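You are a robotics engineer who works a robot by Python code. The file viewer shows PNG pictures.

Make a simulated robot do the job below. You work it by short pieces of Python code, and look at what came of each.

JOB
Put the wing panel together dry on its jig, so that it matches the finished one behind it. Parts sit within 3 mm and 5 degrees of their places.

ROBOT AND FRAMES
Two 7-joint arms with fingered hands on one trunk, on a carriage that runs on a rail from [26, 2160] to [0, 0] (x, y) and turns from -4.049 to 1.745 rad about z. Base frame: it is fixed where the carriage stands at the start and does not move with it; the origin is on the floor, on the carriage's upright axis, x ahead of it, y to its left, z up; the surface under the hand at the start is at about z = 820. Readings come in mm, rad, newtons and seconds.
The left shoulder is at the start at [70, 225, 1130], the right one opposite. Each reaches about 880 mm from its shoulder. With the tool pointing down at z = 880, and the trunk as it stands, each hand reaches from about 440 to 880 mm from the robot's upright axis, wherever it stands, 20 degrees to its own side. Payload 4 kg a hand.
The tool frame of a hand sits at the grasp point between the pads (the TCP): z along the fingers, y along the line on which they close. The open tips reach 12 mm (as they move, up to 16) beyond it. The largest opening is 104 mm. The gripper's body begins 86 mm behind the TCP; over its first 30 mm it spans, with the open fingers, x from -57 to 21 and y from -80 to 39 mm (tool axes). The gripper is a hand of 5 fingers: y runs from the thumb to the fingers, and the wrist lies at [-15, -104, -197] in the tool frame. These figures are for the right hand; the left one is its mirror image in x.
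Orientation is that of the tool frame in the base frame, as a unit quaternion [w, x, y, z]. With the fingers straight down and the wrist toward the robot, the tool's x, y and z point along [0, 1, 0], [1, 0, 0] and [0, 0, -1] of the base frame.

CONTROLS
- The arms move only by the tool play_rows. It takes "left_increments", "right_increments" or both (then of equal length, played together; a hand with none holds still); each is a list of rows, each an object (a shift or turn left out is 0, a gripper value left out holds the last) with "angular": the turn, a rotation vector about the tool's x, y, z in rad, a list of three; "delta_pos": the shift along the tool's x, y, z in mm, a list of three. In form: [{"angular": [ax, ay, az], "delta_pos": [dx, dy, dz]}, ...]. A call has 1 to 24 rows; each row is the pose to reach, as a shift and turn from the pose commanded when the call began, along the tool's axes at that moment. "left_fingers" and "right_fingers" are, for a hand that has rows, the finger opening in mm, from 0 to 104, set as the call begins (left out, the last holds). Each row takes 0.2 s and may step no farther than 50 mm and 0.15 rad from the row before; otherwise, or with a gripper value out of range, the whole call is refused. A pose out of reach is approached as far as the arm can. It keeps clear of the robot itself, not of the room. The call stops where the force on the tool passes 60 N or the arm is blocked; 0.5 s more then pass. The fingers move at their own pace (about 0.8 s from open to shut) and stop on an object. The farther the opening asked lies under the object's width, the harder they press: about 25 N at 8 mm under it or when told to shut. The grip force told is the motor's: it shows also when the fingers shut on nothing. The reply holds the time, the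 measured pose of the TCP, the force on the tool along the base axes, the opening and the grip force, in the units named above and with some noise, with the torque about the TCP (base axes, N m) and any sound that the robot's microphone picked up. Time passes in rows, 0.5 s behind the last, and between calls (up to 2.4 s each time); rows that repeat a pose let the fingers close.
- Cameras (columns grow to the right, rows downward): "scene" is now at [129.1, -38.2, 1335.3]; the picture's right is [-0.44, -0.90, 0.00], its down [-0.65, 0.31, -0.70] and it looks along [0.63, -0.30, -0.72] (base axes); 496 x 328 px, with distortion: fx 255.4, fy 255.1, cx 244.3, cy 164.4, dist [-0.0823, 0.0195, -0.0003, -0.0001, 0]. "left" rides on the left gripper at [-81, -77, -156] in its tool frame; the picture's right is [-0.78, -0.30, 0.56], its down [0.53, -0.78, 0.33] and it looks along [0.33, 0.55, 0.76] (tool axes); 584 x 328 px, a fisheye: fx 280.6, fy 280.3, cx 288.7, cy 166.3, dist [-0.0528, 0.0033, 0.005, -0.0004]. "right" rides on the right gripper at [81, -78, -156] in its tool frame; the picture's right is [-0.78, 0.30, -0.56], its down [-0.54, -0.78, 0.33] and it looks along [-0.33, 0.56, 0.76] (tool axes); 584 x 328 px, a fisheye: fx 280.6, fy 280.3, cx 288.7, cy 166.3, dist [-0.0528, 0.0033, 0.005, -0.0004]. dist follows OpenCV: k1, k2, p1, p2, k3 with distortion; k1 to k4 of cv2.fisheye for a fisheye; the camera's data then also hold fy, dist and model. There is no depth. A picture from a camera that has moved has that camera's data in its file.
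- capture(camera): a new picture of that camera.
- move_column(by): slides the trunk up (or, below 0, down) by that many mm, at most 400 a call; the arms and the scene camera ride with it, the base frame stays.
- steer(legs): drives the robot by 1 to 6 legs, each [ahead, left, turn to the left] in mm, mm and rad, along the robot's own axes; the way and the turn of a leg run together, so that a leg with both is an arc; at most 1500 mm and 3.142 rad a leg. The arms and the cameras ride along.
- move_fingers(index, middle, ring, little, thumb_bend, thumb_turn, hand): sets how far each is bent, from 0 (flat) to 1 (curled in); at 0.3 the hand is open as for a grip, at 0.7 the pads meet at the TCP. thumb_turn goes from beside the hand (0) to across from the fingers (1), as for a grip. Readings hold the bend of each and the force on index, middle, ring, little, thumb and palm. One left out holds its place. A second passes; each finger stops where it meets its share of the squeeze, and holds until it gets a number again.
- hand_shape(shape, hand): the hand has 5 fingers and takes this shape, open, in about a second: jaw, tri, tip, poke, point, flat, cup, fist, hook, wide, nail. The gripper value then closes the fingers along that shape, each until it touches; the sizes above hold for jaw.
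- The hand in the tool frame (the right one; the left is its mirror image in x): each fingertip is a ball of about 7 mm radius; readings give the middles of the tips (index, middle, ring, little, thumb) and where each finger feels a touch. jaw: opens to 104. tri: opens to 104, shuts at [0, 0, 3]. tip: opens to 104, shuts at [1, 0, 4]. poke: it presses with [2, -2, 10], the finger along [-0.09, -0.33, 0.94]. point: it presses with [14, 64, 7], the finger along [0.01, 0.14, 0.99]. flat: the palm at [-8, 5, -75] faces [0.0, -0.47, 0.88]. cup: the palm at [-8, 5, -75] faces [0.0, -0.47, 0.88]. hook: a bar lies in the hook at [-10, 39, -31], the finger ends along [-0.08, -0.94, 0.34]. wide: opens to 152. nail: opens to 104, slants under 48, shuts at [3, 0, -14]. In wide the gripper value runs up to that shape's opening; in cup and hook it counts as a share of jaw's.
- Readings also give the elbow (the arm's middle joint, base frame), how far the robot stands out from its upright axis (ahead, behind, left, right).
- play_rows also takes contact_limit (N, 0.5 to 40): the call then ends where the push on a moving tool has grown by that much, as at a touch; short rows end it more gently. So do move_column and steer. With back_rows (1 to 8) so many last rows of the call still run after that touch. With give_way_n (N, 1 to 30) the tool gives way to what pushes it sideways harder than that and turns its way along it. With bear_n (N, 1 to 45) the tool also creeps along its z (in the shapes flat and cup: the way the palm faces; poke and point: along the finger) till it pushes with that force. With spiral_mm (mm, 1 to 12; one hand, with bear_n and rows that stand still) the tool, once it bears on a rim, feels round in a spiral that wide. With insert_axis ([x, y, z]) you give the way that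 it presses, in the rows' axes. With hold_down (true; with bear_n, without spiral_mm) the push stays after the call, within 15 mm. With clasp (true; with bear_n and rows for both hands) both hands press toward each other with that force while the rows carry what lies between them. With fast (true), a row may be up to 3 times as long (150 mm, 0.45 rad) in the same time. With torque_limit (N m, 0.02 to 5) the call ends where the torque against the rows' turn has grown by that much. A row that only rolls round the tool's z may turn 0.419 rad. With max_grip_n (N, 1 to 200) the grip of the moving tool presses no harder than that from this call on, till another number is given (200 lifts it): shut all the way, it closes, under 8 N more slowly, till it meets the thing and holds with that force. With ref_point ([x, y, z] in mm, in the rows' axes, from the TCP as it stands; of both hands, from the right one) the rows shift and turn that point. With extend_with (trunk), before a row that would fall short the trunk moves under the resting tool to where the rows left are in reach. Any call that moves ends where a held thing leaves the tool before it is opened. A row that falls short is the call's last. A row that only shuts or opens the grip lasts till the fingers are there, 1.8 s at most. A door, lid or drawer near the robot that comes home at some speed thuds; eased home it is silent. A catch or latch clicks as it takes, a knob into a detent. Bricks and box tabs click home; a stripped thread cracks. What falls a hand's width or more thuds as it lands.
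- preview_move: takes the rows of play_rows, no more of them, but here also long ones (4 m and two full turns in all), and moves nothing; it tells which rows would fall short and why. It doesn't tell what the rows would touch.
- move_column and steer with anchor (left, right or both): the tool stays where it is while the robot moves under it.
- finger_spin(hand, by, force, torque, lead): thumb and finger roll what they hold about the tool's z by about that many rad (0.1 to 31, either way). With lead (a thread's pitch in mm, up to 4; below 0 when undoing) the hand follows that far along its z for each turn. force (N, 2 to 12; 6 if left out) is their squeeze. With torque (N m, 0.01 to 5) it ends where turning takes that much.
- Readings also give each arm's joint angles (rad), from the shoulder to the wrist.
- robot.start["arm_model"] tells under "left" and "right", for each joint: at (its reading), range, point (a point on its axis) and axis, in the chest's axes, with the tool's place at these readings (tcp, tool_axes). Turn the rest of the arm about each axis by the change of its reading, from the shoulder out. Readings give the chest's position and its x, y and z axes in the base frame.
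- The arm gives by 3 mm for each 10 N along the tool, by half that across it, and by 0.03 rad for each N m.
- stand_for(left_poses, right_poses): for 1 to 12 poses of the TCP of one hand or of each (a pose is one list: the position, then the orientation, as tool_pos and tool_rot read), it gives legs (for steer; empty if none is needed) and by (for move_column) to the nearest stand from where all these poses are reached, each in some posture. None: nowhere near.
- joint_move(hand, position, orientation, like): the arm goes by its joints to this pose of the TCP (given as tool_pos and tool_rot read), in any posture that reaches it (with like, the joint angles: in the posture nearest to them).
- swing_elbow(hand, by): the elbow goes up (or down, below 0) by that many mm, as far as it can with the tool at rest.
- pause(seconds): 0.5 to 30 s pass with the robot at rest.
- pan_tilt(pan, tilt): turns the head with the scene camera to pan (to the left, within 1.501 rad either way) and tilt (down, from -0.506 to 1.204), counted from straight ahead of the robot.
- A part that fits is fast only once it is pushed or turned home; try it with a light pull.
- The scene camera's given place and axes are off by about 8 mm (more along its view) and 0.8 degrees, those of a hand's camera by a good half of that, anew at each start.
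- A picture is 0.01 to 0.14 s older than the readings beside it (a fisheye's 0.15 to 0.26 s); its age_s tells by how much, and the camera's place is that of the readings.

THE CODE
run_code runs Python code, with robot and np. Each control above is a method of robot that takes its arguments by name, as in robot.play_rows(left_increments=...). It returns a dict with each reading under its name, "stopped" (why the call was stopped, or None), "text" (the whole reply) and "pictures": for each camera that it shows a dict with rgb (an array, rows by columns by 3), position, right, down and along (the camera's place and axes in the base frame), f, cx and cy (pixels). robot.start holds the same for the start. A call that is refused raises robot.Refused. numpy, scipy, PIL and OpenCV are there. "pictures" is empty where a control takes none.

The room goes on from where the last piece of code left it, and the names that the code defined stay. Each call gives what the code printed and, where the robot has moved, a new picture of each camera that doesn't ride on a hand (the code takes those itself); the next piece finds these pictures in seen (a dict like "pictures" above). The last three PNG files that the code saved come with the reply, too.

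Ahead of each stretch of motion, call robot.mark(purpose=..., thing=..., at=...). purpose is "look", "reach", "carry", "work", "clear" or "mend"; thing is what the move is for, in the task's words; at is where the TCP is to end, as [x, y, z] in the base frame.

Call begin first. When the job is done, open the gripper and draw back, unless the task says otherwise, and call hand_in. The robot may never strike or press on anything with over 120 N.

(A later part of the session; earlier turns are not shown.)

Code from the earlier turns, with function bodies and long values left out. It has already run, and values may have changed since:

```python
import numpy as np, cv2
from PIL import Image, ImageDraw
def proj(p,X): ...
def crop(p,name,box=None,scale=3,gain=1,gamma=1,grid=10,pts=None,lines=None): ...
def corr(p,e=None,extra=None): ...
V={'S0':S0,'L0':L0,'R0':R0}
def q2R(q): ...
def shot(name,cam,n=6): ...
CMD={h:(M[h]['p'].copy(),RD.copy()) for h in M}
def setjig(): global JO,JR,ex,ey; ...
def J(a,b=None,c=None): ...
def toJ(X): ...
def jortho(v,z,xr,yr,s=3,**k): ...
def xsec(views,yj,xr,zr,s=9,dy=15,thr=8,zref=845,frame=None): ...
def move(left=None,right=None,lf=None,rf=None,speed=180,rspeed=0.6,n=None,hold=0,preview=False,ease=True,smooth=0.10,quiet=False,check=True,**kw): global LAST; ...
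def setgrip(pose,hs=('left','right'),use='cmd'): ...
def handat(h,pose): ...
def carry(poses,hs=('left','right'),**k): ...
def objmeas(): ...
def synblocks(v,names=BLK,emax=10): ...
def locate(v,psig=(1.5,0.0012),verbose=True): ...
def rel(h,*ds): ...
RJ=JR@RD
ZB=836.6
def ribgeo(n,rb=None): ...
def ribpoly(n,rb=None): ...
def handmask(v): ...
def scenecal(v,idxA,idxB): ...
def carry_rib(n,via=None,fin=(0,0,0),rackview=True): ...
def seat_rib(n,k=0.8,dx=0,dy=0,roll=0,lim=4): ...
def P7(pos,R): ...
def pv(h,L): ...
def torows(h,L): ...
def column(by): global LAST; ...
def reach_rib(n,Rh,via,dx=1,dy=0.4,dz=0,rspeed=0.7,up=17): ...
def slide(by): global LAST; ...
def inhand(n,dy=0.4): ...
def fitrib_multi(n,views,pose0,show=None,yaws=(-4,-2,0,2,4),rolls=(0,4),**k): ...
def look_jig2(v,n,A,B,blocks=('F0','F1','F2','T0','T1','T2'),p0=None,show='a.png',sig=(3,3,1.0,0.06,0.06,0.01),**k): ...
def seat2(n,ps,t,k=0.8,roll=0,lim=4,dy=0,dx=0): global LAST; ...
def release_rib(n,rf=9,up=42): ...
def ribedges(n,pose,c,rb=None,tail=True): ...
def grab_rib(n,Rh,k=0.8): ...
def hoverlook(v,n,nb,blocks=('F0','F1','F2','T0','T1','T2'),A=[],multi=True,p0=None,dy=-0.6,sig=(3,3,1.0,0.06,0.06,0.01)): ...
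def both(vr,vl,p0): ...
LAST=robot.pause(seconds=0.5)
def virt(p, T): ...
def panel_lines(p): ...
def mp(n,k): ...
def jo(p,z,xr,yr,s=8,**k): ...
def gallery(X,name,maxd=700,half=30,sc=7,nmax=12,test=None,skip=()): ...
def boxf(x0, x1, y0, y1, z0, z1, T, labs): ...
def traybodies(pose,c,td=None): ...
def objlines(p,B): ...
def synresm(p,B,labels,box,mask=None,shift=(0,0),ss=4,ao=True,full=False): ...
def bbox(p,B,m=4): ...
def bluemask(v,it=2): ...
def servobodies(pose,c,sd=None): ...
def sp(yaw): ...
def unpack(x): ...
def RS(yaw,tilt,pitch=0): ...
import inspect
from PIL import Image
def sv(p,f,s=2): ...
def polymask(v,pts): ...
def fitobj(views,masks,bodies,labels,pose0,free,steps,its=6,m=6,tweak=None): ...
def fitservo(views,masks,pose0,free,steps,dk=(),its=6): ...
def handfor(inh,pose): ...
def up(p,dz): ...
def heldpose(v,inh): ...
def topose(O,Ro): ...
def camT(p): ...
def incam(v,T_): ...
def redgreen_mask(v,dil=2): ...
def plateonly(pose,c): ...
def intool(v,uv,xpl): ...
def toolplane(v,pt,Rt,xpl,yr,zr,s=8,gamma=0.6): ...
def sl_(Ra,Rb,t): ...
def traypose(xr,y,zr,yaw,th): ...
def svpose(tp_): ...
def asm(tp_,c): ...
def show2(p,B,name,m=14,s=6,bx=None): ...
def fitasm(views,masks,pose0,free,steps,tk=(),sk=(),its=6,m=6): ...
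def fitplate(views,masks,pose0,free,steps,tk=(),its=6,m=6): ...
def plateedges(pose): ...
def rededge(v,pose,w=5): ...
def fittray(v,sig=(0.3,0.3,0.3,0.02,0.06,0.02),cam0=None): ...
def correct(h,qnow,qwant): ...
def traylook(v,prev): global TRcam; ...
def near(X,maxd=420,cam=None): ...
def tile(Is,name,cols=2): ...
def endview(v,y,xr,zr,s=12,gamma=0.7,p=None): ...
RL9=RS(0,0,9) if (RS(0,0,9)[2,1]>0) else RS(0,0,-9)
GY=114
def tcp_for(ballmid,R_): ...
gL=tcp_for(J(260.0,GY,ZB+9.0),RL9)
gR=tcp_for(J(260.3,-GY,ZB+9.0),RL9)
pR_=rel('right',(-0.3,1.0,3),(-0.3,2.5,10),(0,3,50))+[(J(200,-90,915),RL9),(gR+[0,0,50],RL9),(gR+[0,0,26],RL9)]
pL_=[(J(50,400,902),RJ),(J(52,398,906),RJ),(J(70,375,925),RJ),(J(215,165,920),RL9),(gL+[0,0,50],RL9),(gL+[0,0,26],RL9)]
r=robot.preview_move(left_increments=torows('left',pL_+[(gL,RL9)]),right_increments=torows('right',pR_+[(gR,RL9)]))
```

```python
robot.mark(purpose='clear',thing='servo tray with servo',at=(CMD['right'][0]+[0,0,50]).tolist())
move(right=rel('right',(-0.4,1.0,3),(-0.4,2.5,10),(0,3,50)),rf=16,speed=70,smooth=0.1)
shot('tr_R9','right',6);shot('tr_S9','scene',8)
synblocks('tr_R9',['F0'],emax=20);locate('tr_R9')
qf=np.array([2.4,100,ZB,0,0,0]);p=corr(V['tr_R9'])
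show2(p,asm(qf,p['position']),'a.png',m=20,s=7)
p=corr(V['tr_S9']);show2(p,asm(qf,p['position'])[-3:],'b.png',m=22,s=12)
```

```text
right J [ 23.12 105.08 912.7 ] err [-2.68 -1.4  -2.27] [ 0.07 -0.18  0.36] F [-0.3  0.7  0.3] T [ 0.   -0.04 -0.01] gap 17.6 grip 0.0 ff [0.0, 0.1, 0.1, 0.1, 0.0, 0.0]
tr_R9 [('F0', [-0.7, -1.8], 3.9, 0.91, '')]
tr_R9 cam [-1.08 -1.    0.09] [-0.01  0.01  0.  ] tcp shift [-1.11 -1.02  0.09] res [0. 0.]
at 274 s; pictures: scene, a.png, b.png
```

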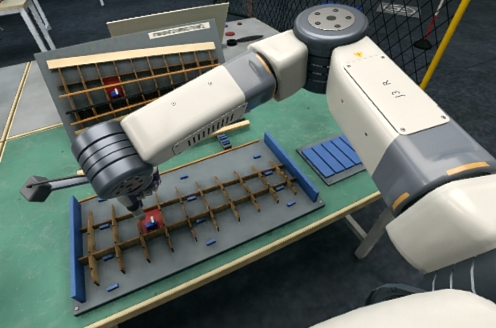

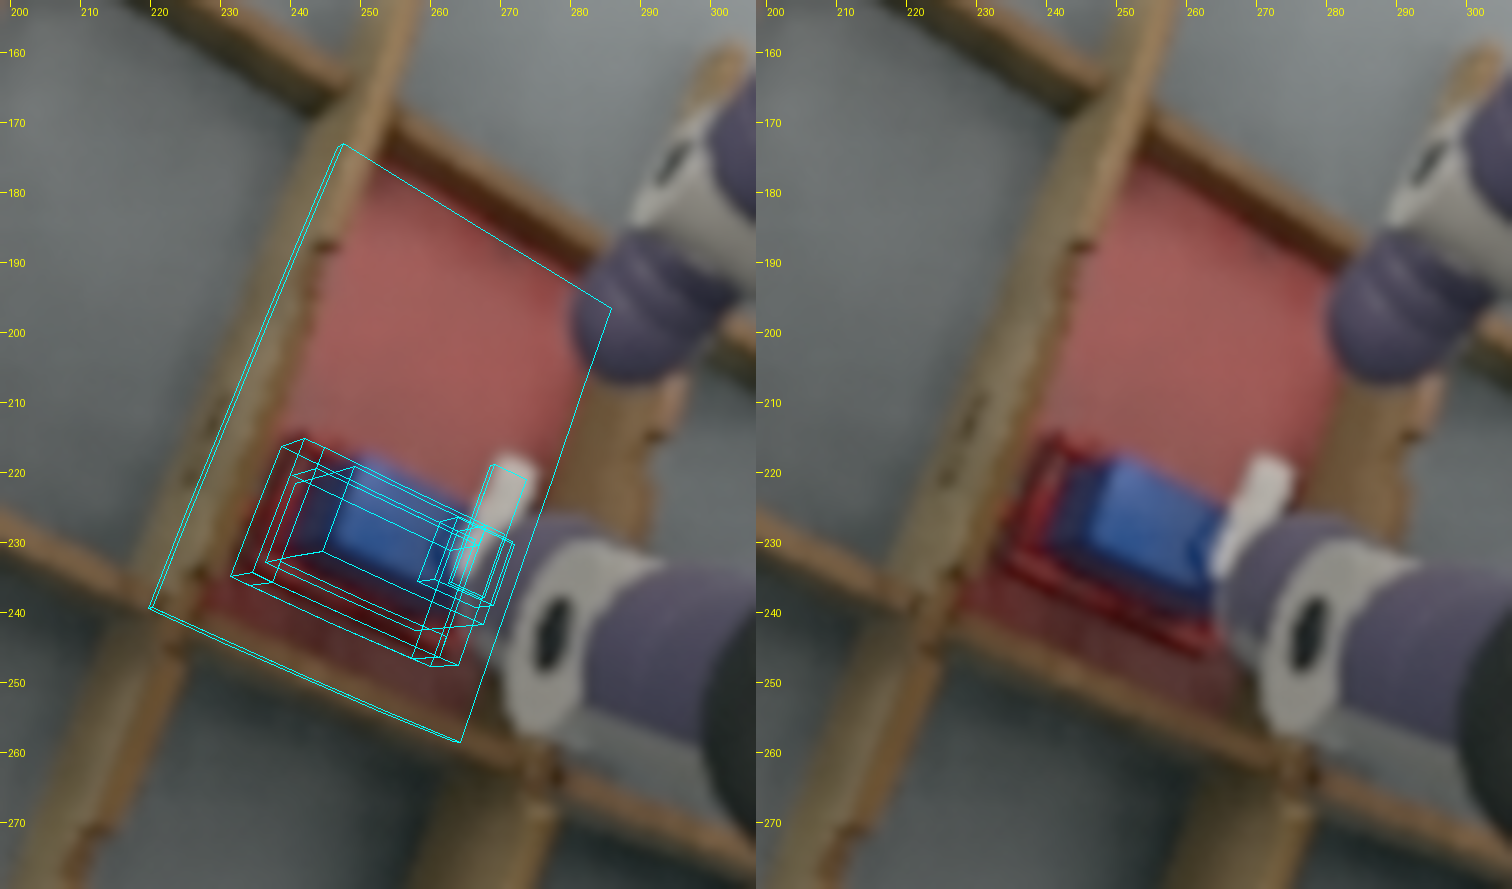

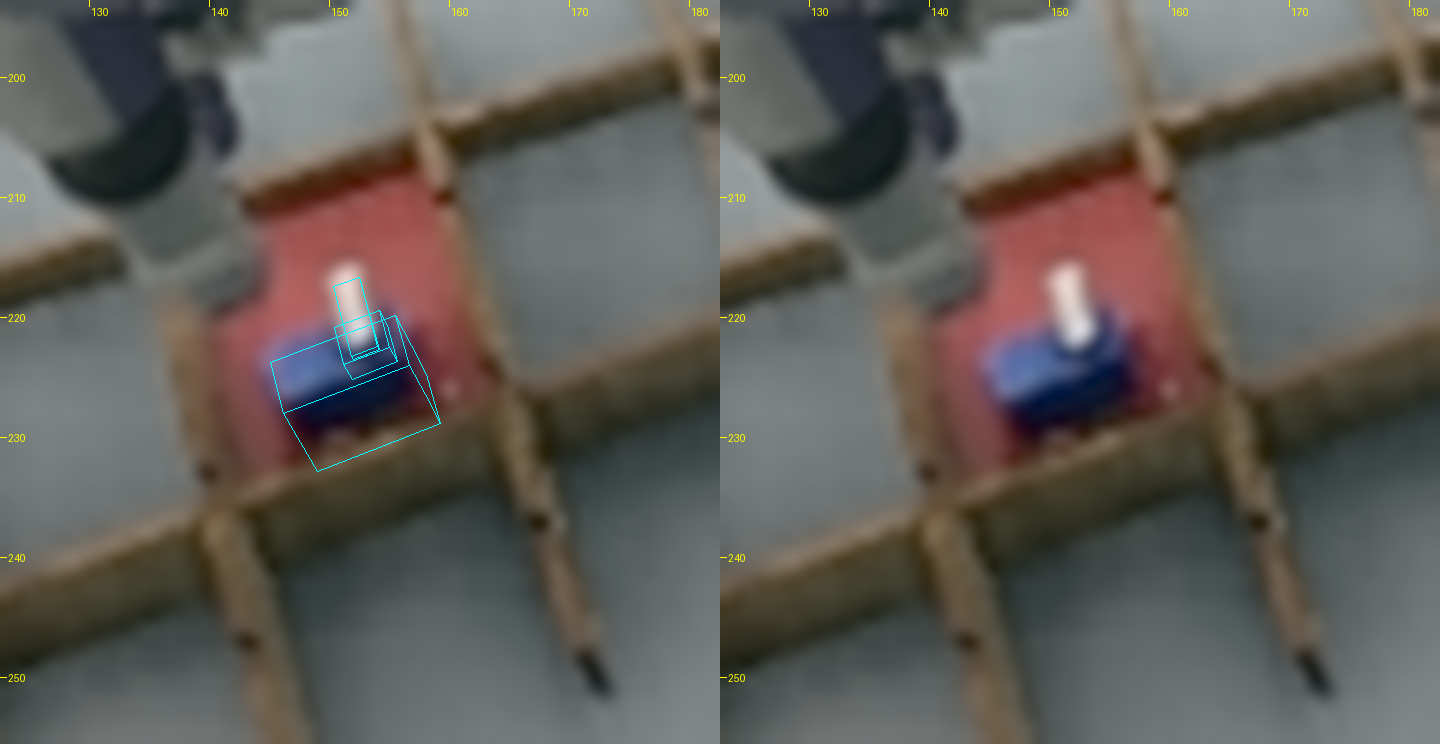

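```python
def resync(h,dJ): CMD[h]=(CMD[h][0]+JR@np.array(dJ,float),CMD[h][1])
resync('right',(-2.2,-0.9,-1.2))
print(toJ(np.array(LAST['left_tool_pos']))-toJ(CMD['left'][0]))
pR_=[(J(70,50,925),CMD['right'][1]),(J(210,-95,918),RL9),(gR+[0,0,50],RL9),(gR+[0,0,24],RL9)]
pL_=[(J(80,365,928),RJ),(J(215,165,920),RL9),(gL+[0,0,50],RL9),(gL+[0,0,24],RL9)]
robot.mark(purpose='reach',thing='leading edge',at=gR.tolist())
move(left=pL_,right=pR_,lf=22,rf=22,speed=200,hold=2)
print(LAST['right_joint angles'],LAST['right_elbow'],LAST['left_joint angles'],LAST['left_elbow'])
shot('le_L0','left',6);shot('le_R0','right',6);shot('le_S0','scene',6)
sv(V['le_L0'],'a.png');sv(V['le_R0'],'b.png')
```

```text
[-1.1   2.05  1.2 ]
left J [257.15 112.23 873.8 ] err [-2.63 -1.77  0.89] [ 0.   -0.17 -0.26] F [ 0.2  0.2 -0.6] T [ 0.02  0.01 -0.02] gap 19.6 grip 0.1 ff [0.0, 0.0, 0.1, 0.0, 0.0, 0.0]
right J [ 260.58 -113.55  873.3 ] err [0.5  0.45 0.39] [ 0.14 -0.33  0.08] F [ 0.5 -0.6  0.3] T [-0.04 -0.02  0.02] gap 23.7 grip 0.1 ff [0.0, 0.0, 0.0, 0.1, 0.0, 0.0]
[1.632, 0.679, -1.894, 1.546, 0.827, -0.869, 1.267] [344.7, -424.2, 1138.5] [0.988, 0.195, -0.892, 1.403, 0.279, -1.365, 0.812] [356.7, 278.6, 952.6]
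at 277 s; pictures: scene, a.png, b.png
```

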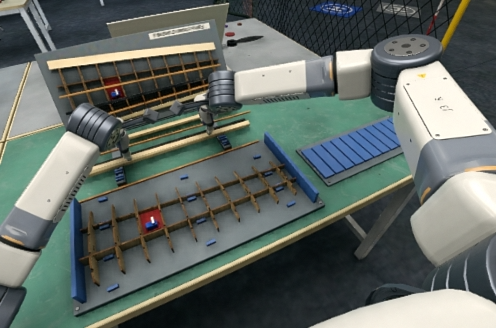

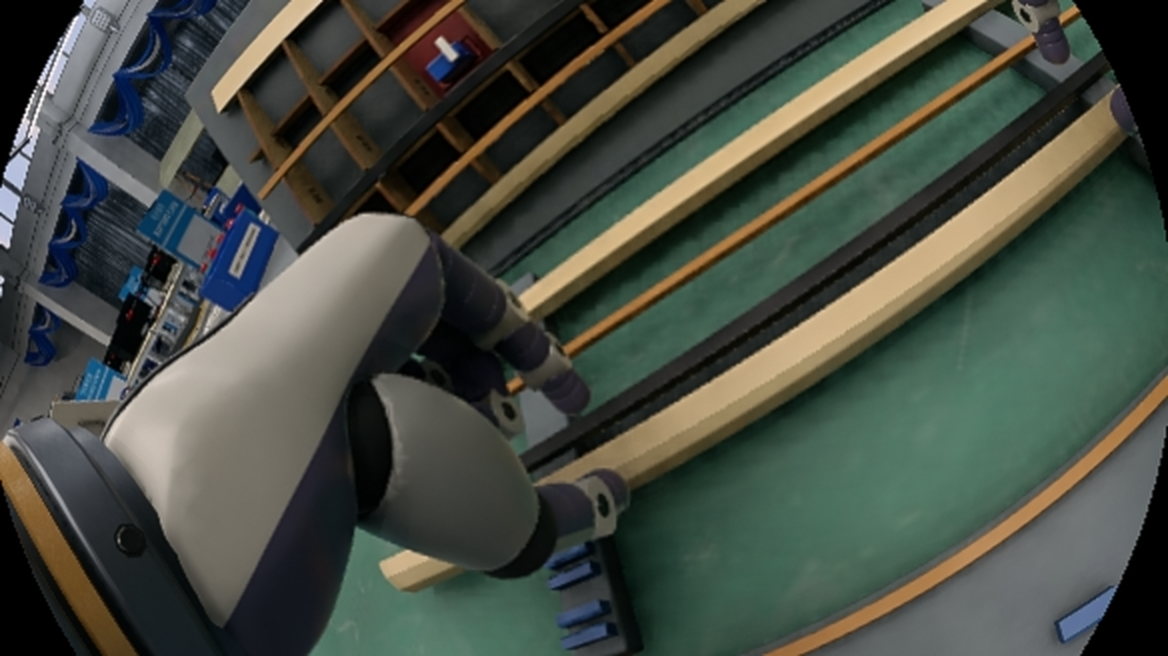

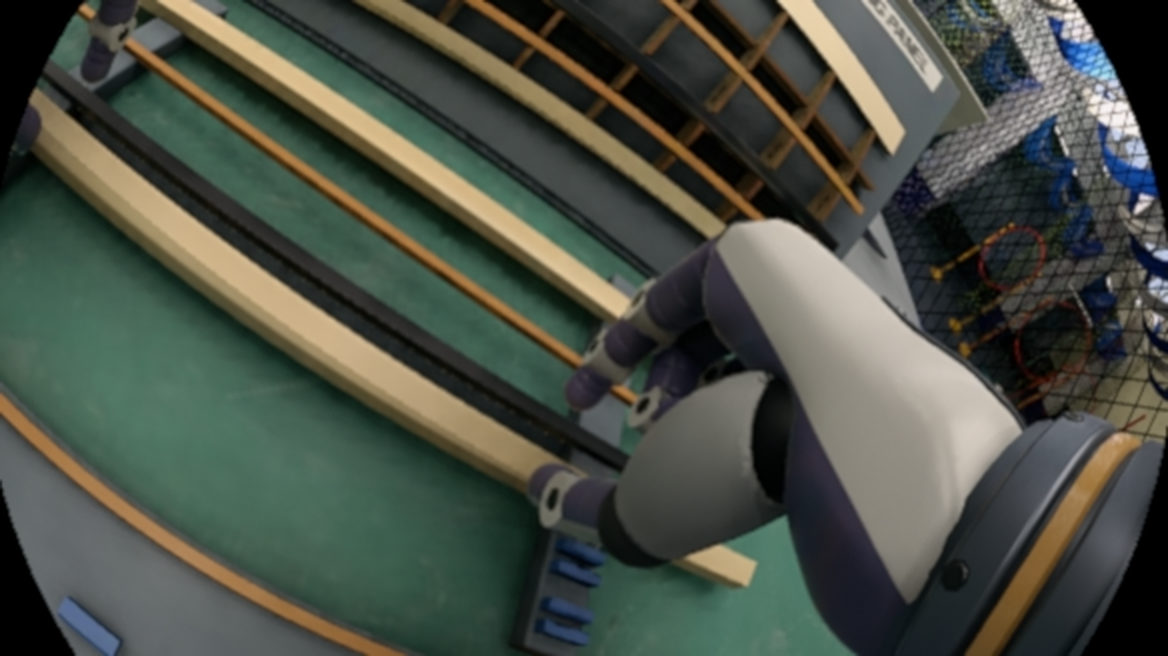

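```python
I=xsec(['le_L0','le_R0','sv_R5','le_S0','L6','R6','L12','R12'],0,(235,305),(820,865),s=16)
print(type(I))
(I if hasattr(I,'save') else I[0]).save('a.png')
tile([jortho('le_L0',845,(235,305),(-20,260),5),jortho('le_R0',845,(235,305),(-260,20),5)],'b.png',1)
```

```text
<class 'PIL.Image.Image'>
at 277 s; pictures: a.png, b.png
```

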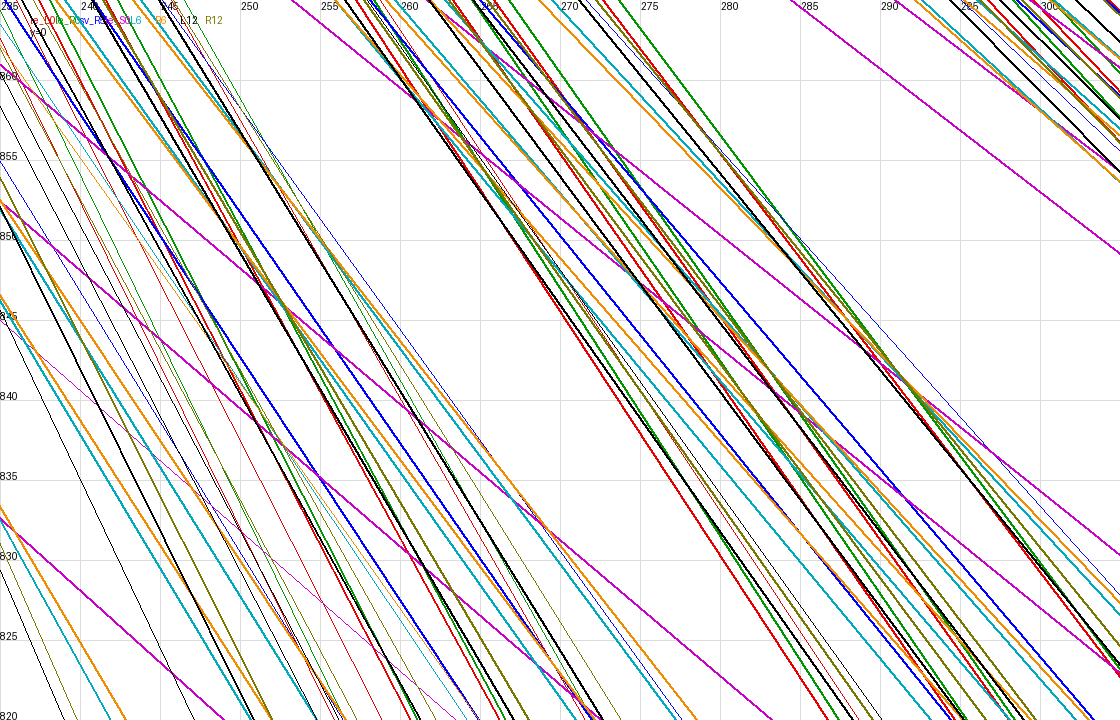

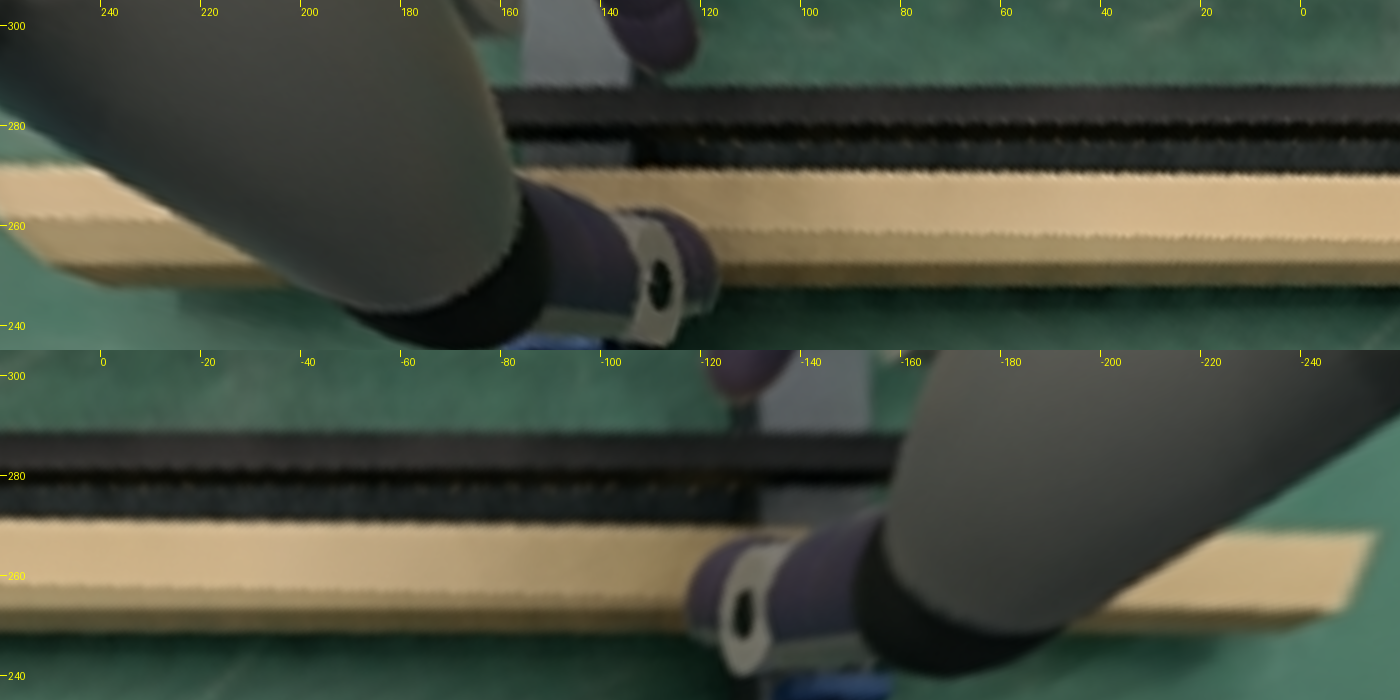

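```python
def tipsJ(h,r=None):
    r=r or LAST;p_=np.array(r[h+'_tool_pos']);R_=q2R(r[h+'_tool_rot']);t=np.array(r[h+'_fingertips']);return np.round([toJ(p_+R_@t[0]),toJ(p_+R_@t[4])],1).tolist()
move(left=rel('left',(0.8,0.5,-24.3)),right=rel('right',(-1.0,0,-24.0)),speed=25,hold=1,contact_limit=3)
print(tipsJ('left'),tipsJ('right'))
shot('le_L1','left',6);shot('le_R1','right',6)
tile([jortho('le_L1',845,(235,305),(40,260),6),jortho('le_R1',845,(235,305),(-260,-40),6)],'b.png',1)
```

```text
left J [259.71 114.86 850.9 ] err [-0.87  0.36  2.29] [ 0.01 -0.16 -0.34] F [-0.7  0.8 -0.1] T [ 0.01 -0.01  0.01] gap 19.6 grip 0.1 ff [0.0, 0.0, 0.0, 0.0, 0.1, 0.1]
right J [ 259.47 -112.46  849.6 ] err [0.39 1.54 0.69] [ 0.13 -0.16  0.16] F [1.1 0.6 0.4] T [-0.01  0.    0.01] gap 23.7 grip 0.1 ff [0.0, 0.0, 0.1, 0.0, 0.0, 0.0]
[[277.3, 115.3, 849.2], [241.2, 114.7, 844.9]] [[277.7, -112.6, 848.2], [241.3, -112.0, 843.2]]
at 278 s; pictures: scene, b.png
```

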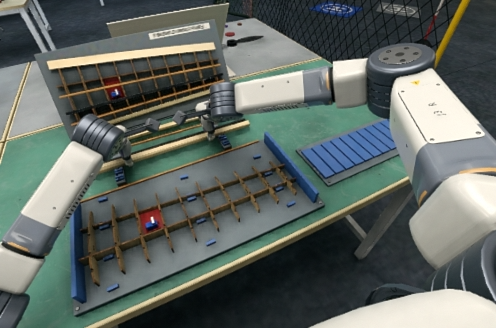

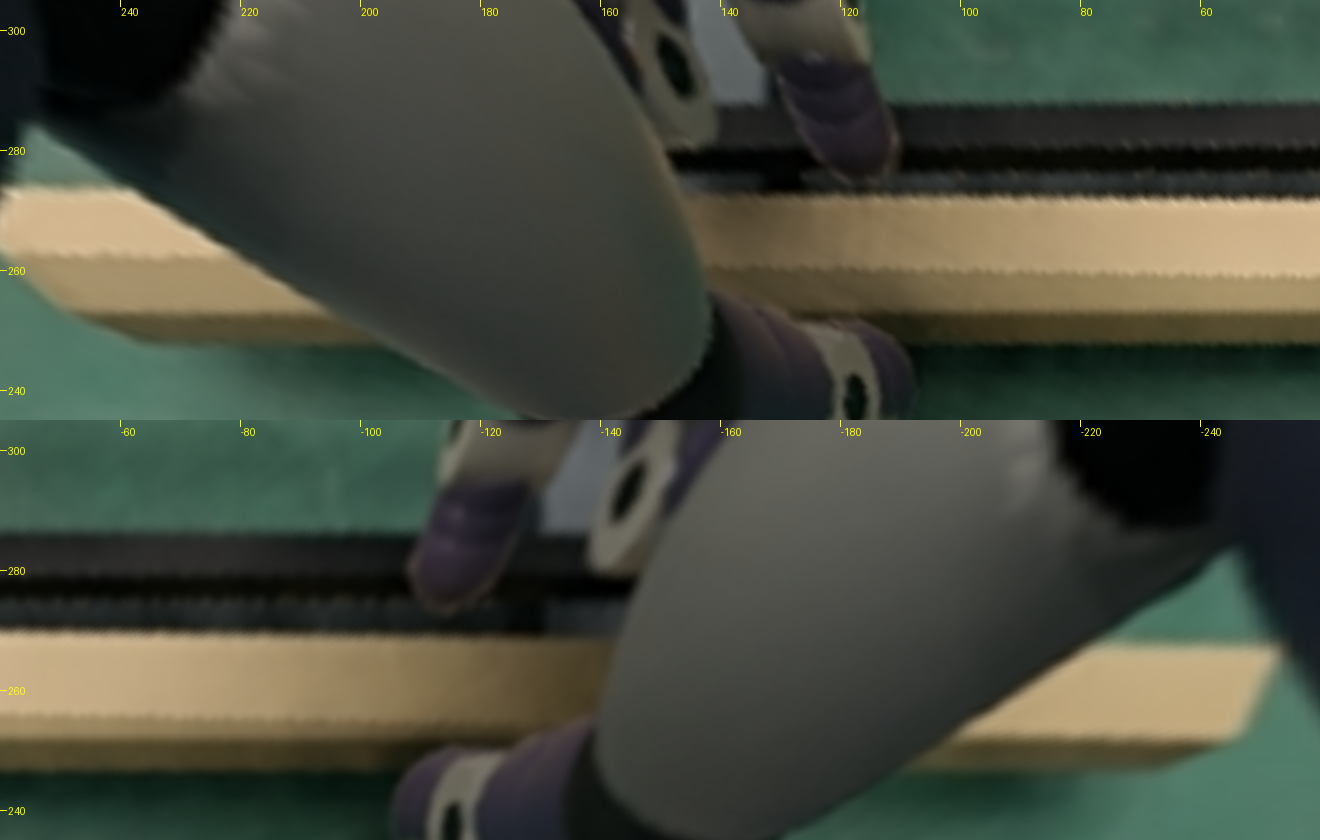

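```python
move(left=rel('left',(0,0,-1.5)),right=rel('right',(0,0,0)),lf=0,rf=0,n=4,max_grip_n=7,hold=1)
print(tipsJ('left'),tipsJ('right'))
shot('le_L2','left',8);shot('le_R2','right',8)
tile([jortho('le_L2',845,(235,305),(40,260),6),jortho('le_R2',845,(235,305),(-260,-40),6)],'b.png',1)
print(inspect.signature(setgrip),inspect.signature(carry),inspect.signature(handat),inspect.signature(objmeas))
```

```text
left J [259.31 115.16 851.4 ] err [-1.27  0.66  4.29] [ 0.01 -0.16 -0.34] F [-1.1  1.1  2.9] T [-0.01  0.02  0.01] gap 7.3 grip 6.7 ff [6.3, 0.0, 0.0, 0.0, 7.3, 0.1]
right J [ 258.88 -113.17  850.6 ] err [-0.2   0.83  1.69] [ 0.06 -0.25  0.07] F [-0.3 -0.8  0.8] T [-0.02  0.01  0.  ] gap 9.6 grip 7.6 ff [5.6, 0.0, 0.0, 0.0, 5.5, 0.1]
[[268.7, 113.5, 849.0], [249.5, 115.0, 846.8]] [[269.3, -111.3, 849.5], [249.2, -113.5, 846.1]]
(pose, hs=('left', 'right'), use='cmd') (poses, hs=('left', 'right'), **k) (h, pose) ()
at 281 s; pictures: scene, b.png
```

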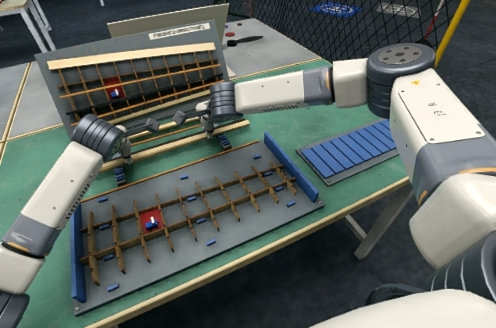

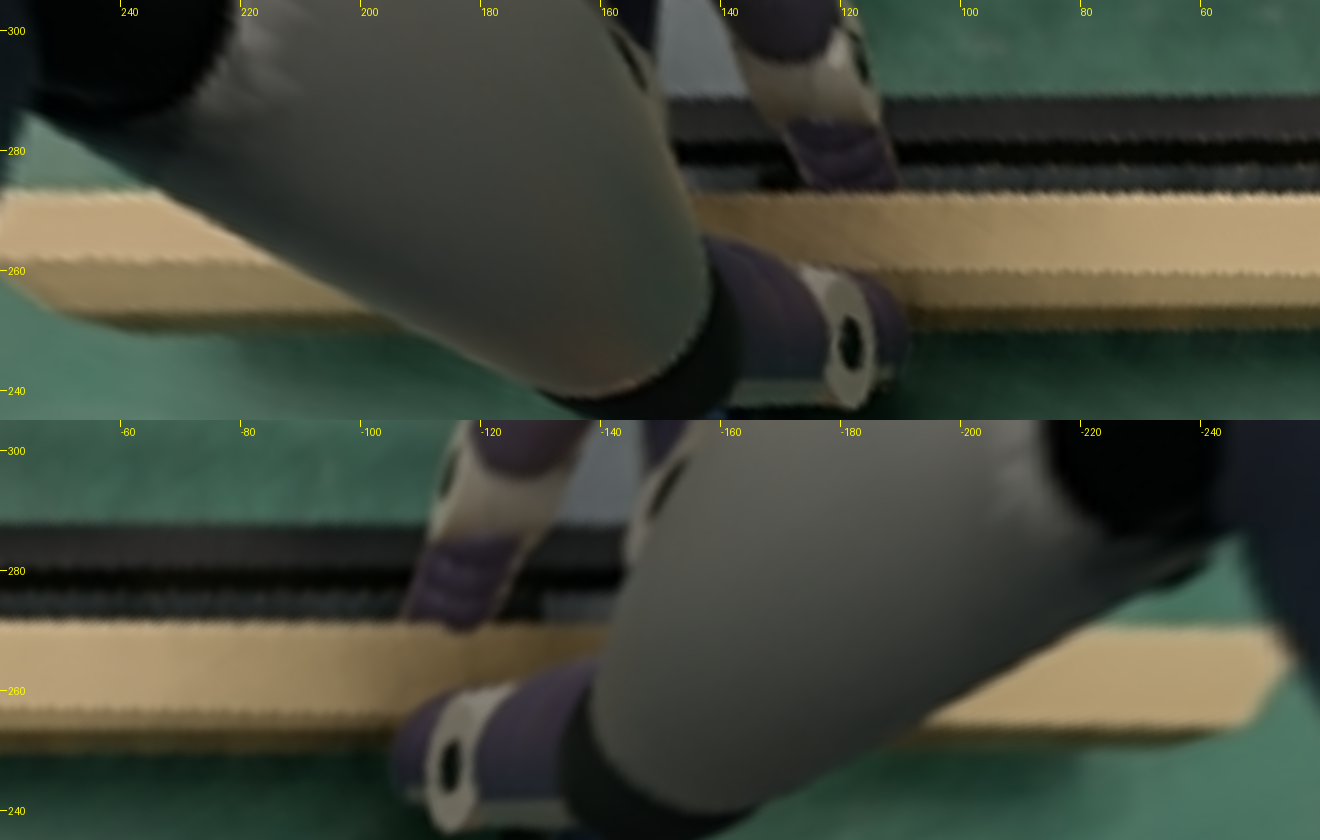

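```python
resync('left',(-1.0,0.4,1.6));resync('right',(0.1,0.8,0.6))
LE0=np.array([255.3,1.3,ZB,0,0,-0.19])
robot.mark(purpose='carry',thing='leading edge',at=J(-55,-113,850).tolist())
move(left=rel('left',(0,0,14)),right=rel('right',(0,0,13)),speed=30,hold=1)
print(tipsJ('left'),tipsJ('right'))
shot('le_L3','left',8);shot('le_R3','right',8)
tile([jortho('le_L2',845,(240,290),(40,260),6),jortho('le_L3',857,(240,290),(40,260),6),jortho('le_R2',845,(240,290),(-260,-40),6),jortho('le_R3',857,(240,290),(-260,-40),6)],'b.png',1)
```

```text
STOPPED: stopped in row 5 (right hand): the held thing left the tool; the commanded pose is now the measured one
left J [258.3  115.94 861.7 ] err [0. 0. 0.] [ 0.01 -0.16 -0.34] F [ 0.1 -0.9  1.2] T [-0.01  0.01 -0.01] gap 5.2 grip 5.2 ff [0.9, 0.0, 0.1, 0.1, 0.5, 0.1]
right J [ 259.99 -113.95  862.7 ] err [0. 0. 0.] [ 0.06 -0.25  0.07] F [ 0.5  0.5 -0.2] T [ 0.02 -0.02 -0.02] gap 0.1 grip 7.1 ff [0.0, 0.0, 0.1, 0.0, 0.0, 0.1]
[[262.8, 113.5, 859.9], [253.6, 114.3, 859.9]] [[265.7, -113.0, 859.8], [253.5, -114.0, 857.9]]
at 282 s; pictures: scene, b.png
```

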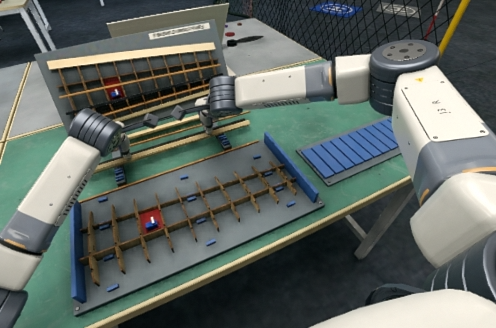

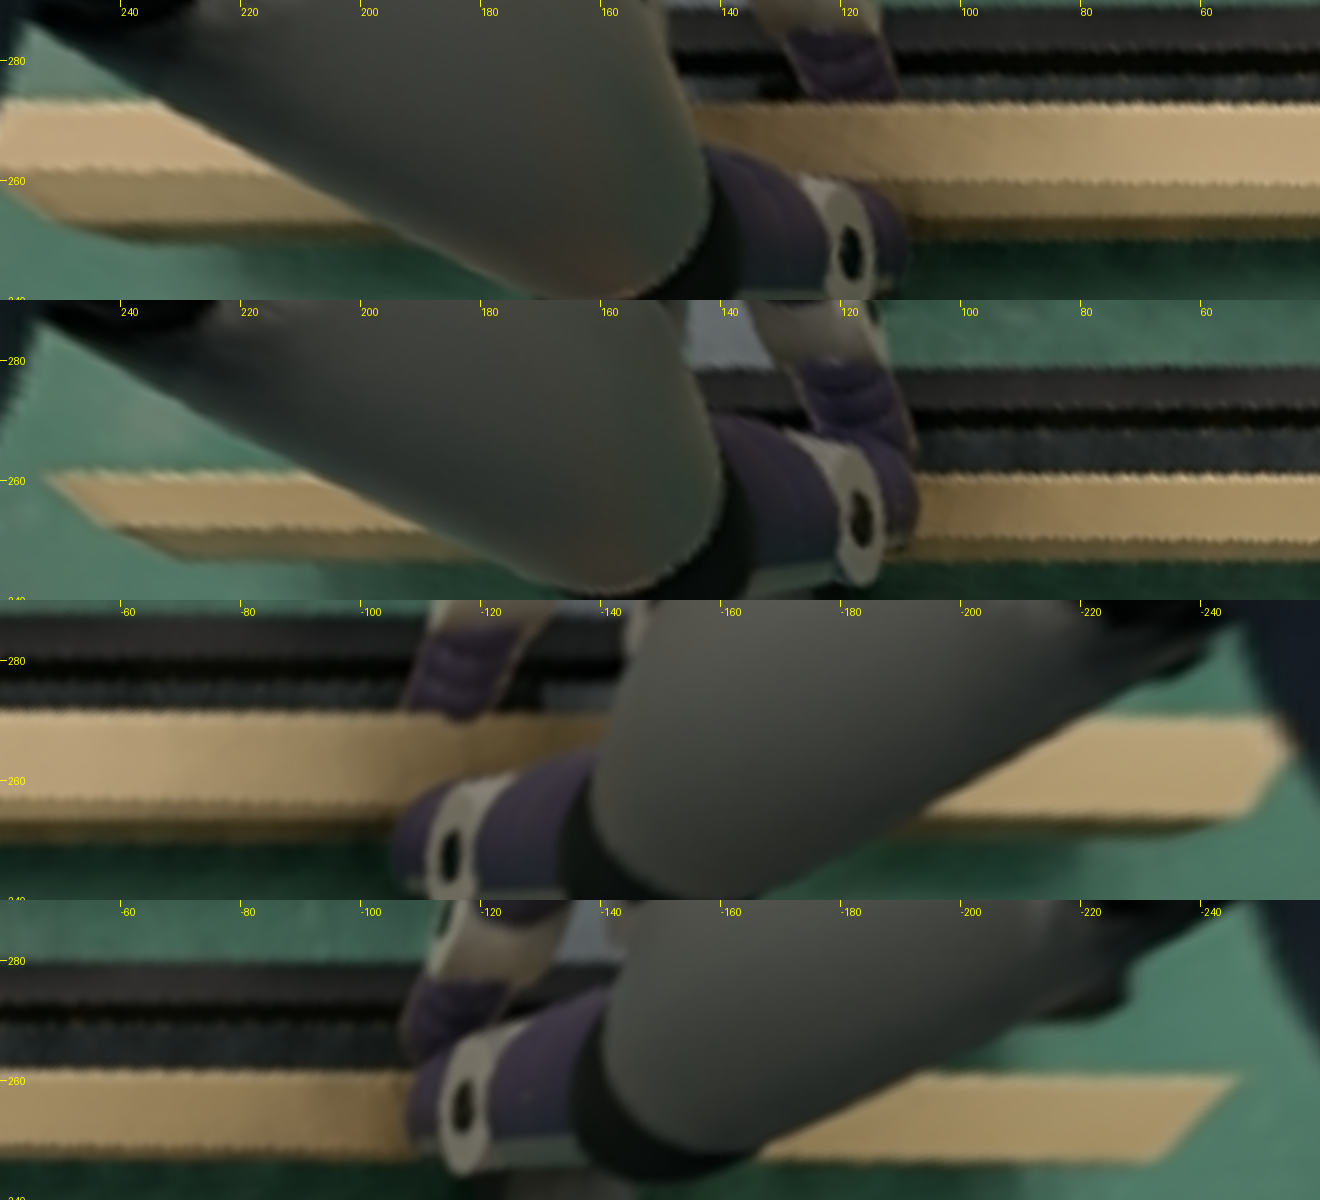

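```python
shot('le_S3','scene',12)
crop(V['le_L3'],'a.png',(160,190,400,328),6,gamma=0.7)
crop(V['le_R3'],'b.png',(200,190,440,328),6,gamma=0.7)
I1=crop(V['le_S3'],None,(65,145,135,190),10,gamma=0.8);I2=crop(V['le_S3'],None,(195,100,265,145),10,gamma=0.8)
I3=crop(V['tr_S9'],None,(65,145,135,190),10,gamma=0.8);I4=crop(V['sv_S0'],None,(195,100,265,145),10,gamma=0.8)
tile([I1,I2,crop(V['sv_S0'],None,(65,145,135,190),10,gamma=0.8),I4],'c.png')
```

```text
at 282 s; pictures: a.png, b.png, c.png
```

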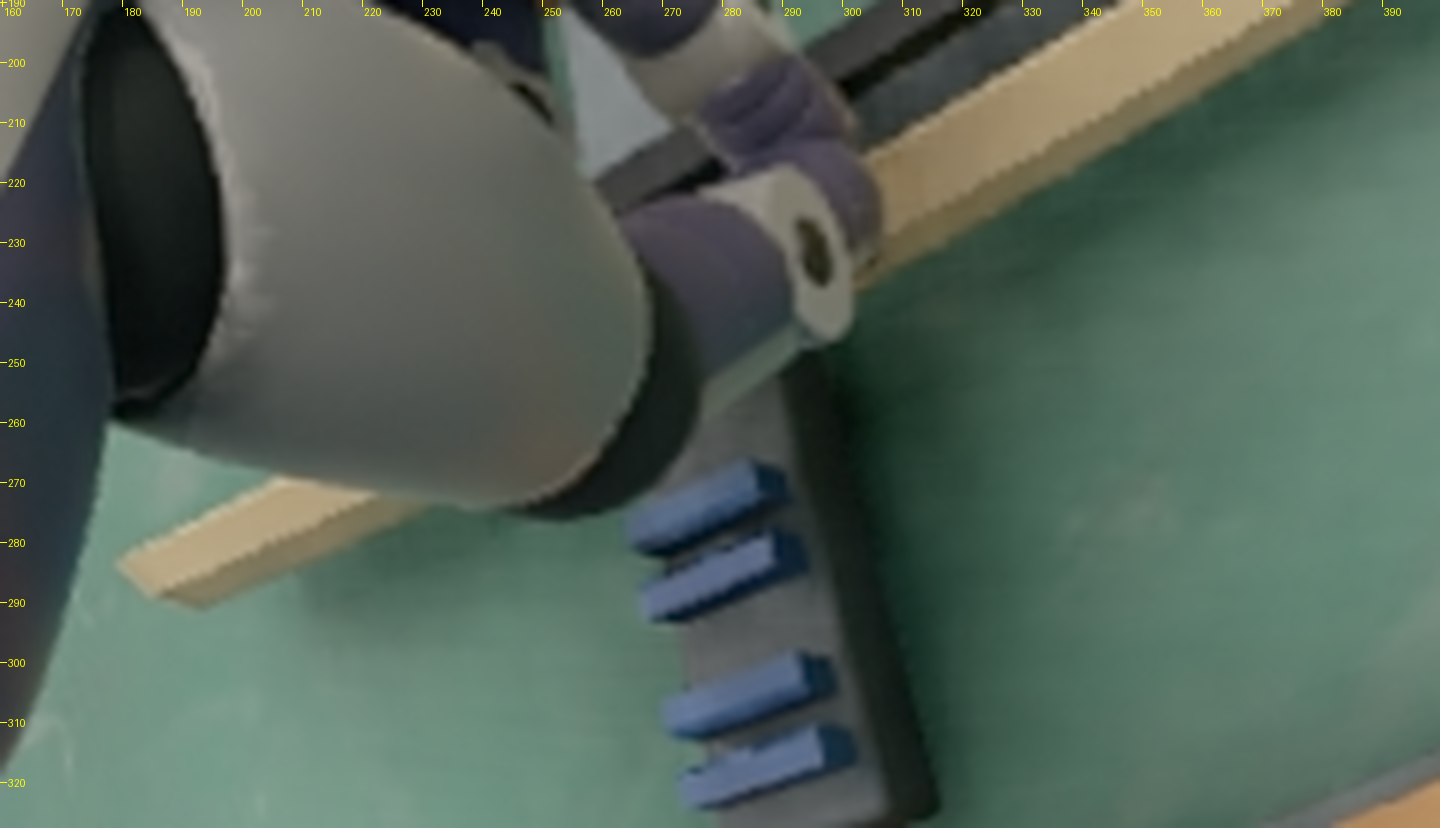

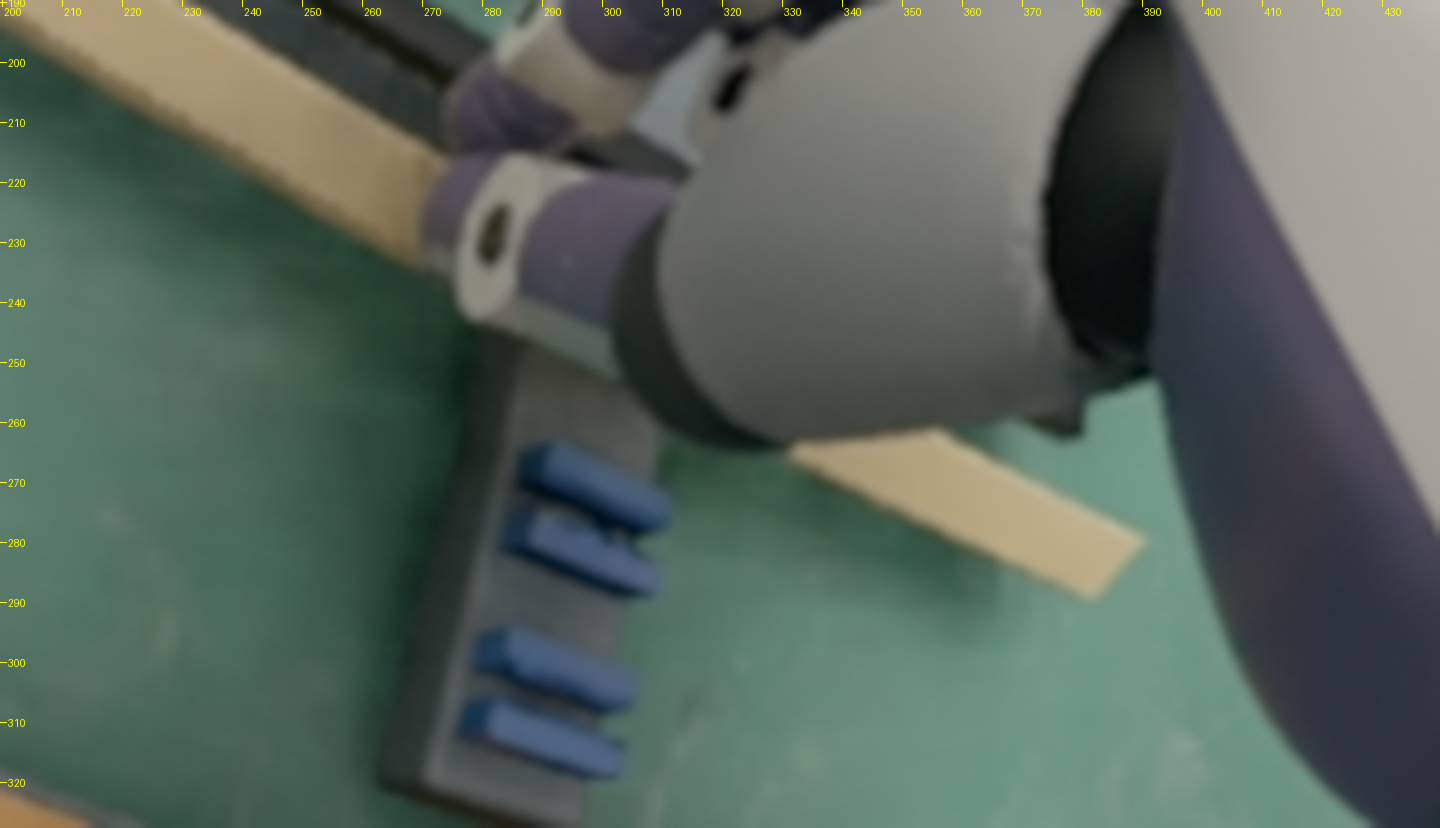

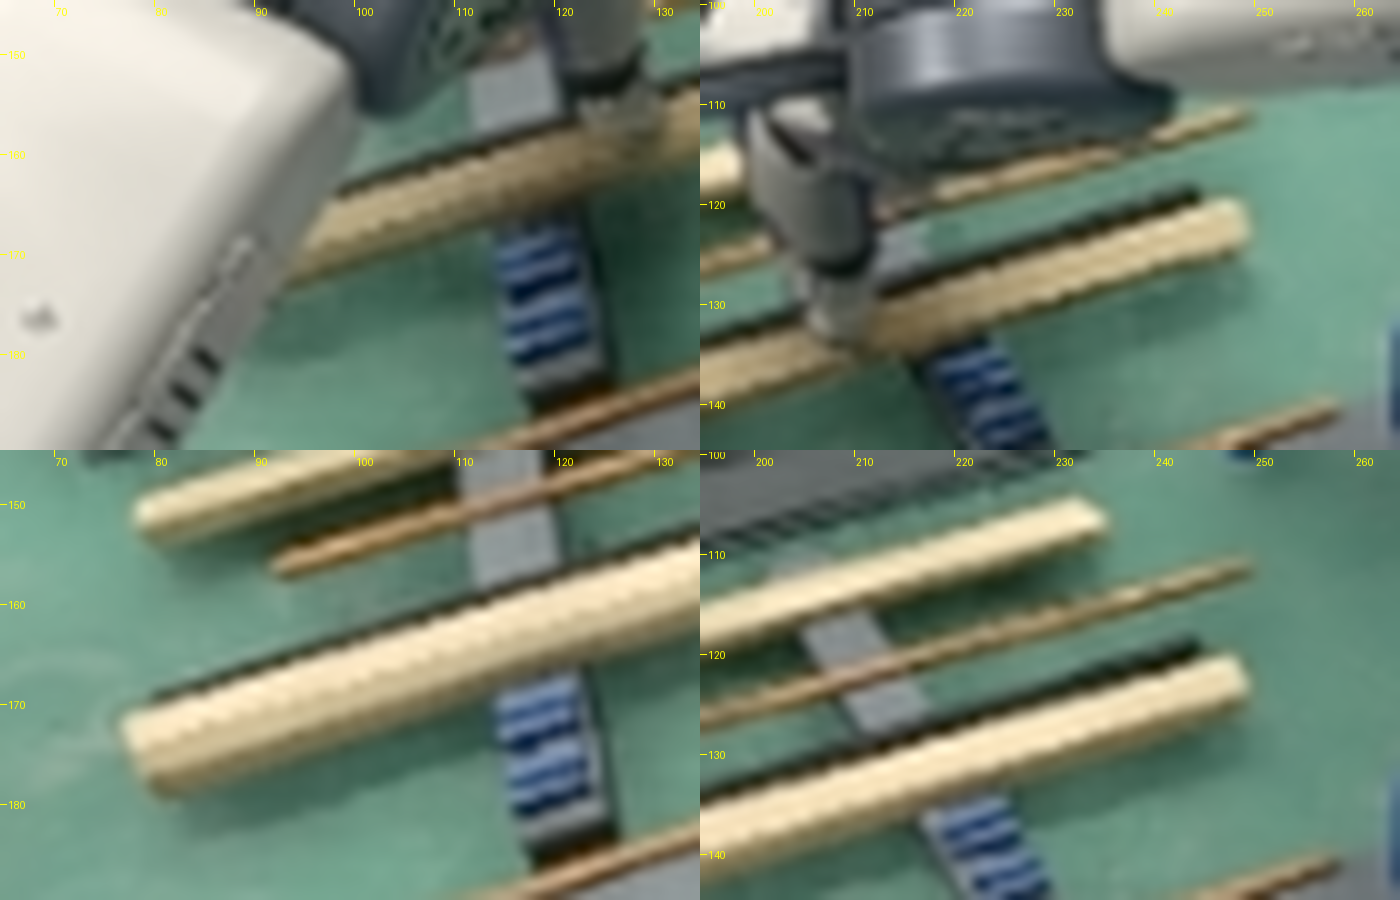

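```python
for h in ('left','right'): print(h,LAST[h+'_fingertips'],LAST[h+'_bend'],LAST[h+'_finger forces'],LAST[h+'_finger_gap'])
print([l for l in LAST['text'].split('\n') if 'touch' in l or 'feel' in l or 'heard' in l])
shot('le_L4','left',8);shot('le_R4','right',8)
print(np.abs(np.asarray(V['le_L4']['rgb'],float)-np.asarray(V['le_L3']['rgb'],float)).mean())
tile([crop(V['le_L4'],None,(480,10,584,110),7,gamma=0.6),crop(V['le_R4'],None,(0,10,104,110),7,gamma=0.6),crop(V['le_L2'],None,(480,10,584,110),7,gamma=0.6),crop(V['le_R2'],None,(0,10,104,110),7,gamma=0.6)],'a.png')
for n in (1,3,8,10):
    g_=ribgeo(n);print(n,{k:(round(float(v),1) if not callable(v) else round(float(v(g_['xn'])),1)) for k,v in g_.items()} if isinstance(g_,dict) else g_)
print(np.round(ribpoly(3),1).tolist())
```

```text
left [[-2.4, 4.2, 2.5], [8.2, -3.0, -56.4], [24.3, -5.2, -63.3], [37.6, -5.7, -68.3], [-1.7, -4.9, 1.0]] [0.71, 0.99, 1.0, 1.0, 0.68, 1.0] [0.9, 0.0, 0.1, 0.1, 0.5, 0.1] 5.2
right [[0.9, 5.2, 3.8], [-9.0, -3.8, -48.5], [-24.7, -6.4, -55.7], [-36.3, -8.1, -62.1], [0.0, -7.2, 3.7]] [0.68, 0.93, 0.95, 0.96, 0.7, 1.0] [0.0, 0.0, 0.1, 0.0, 0.0, 0.1] 0.1
['left_touch: [[-1.7, -0.5, 6.9], -, -, -, [-1.0, -0.2, 6.8]]']
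0.322920799574006
Traceback (most recent call last):
  File "code211", line 7, in <module>
    g_=ribgeo(n);print(n,{k:(round(float(v),1) if not callable(v) else round(float(v(g_['xn'])),1)) for k,v in g_.items()} if isinstance(g_,dict) else g_)
                                   ~~~~~^^^
TypeError: float() argument must be a string or a real number, not 'list'
at 282 s; pictures: a.png
```

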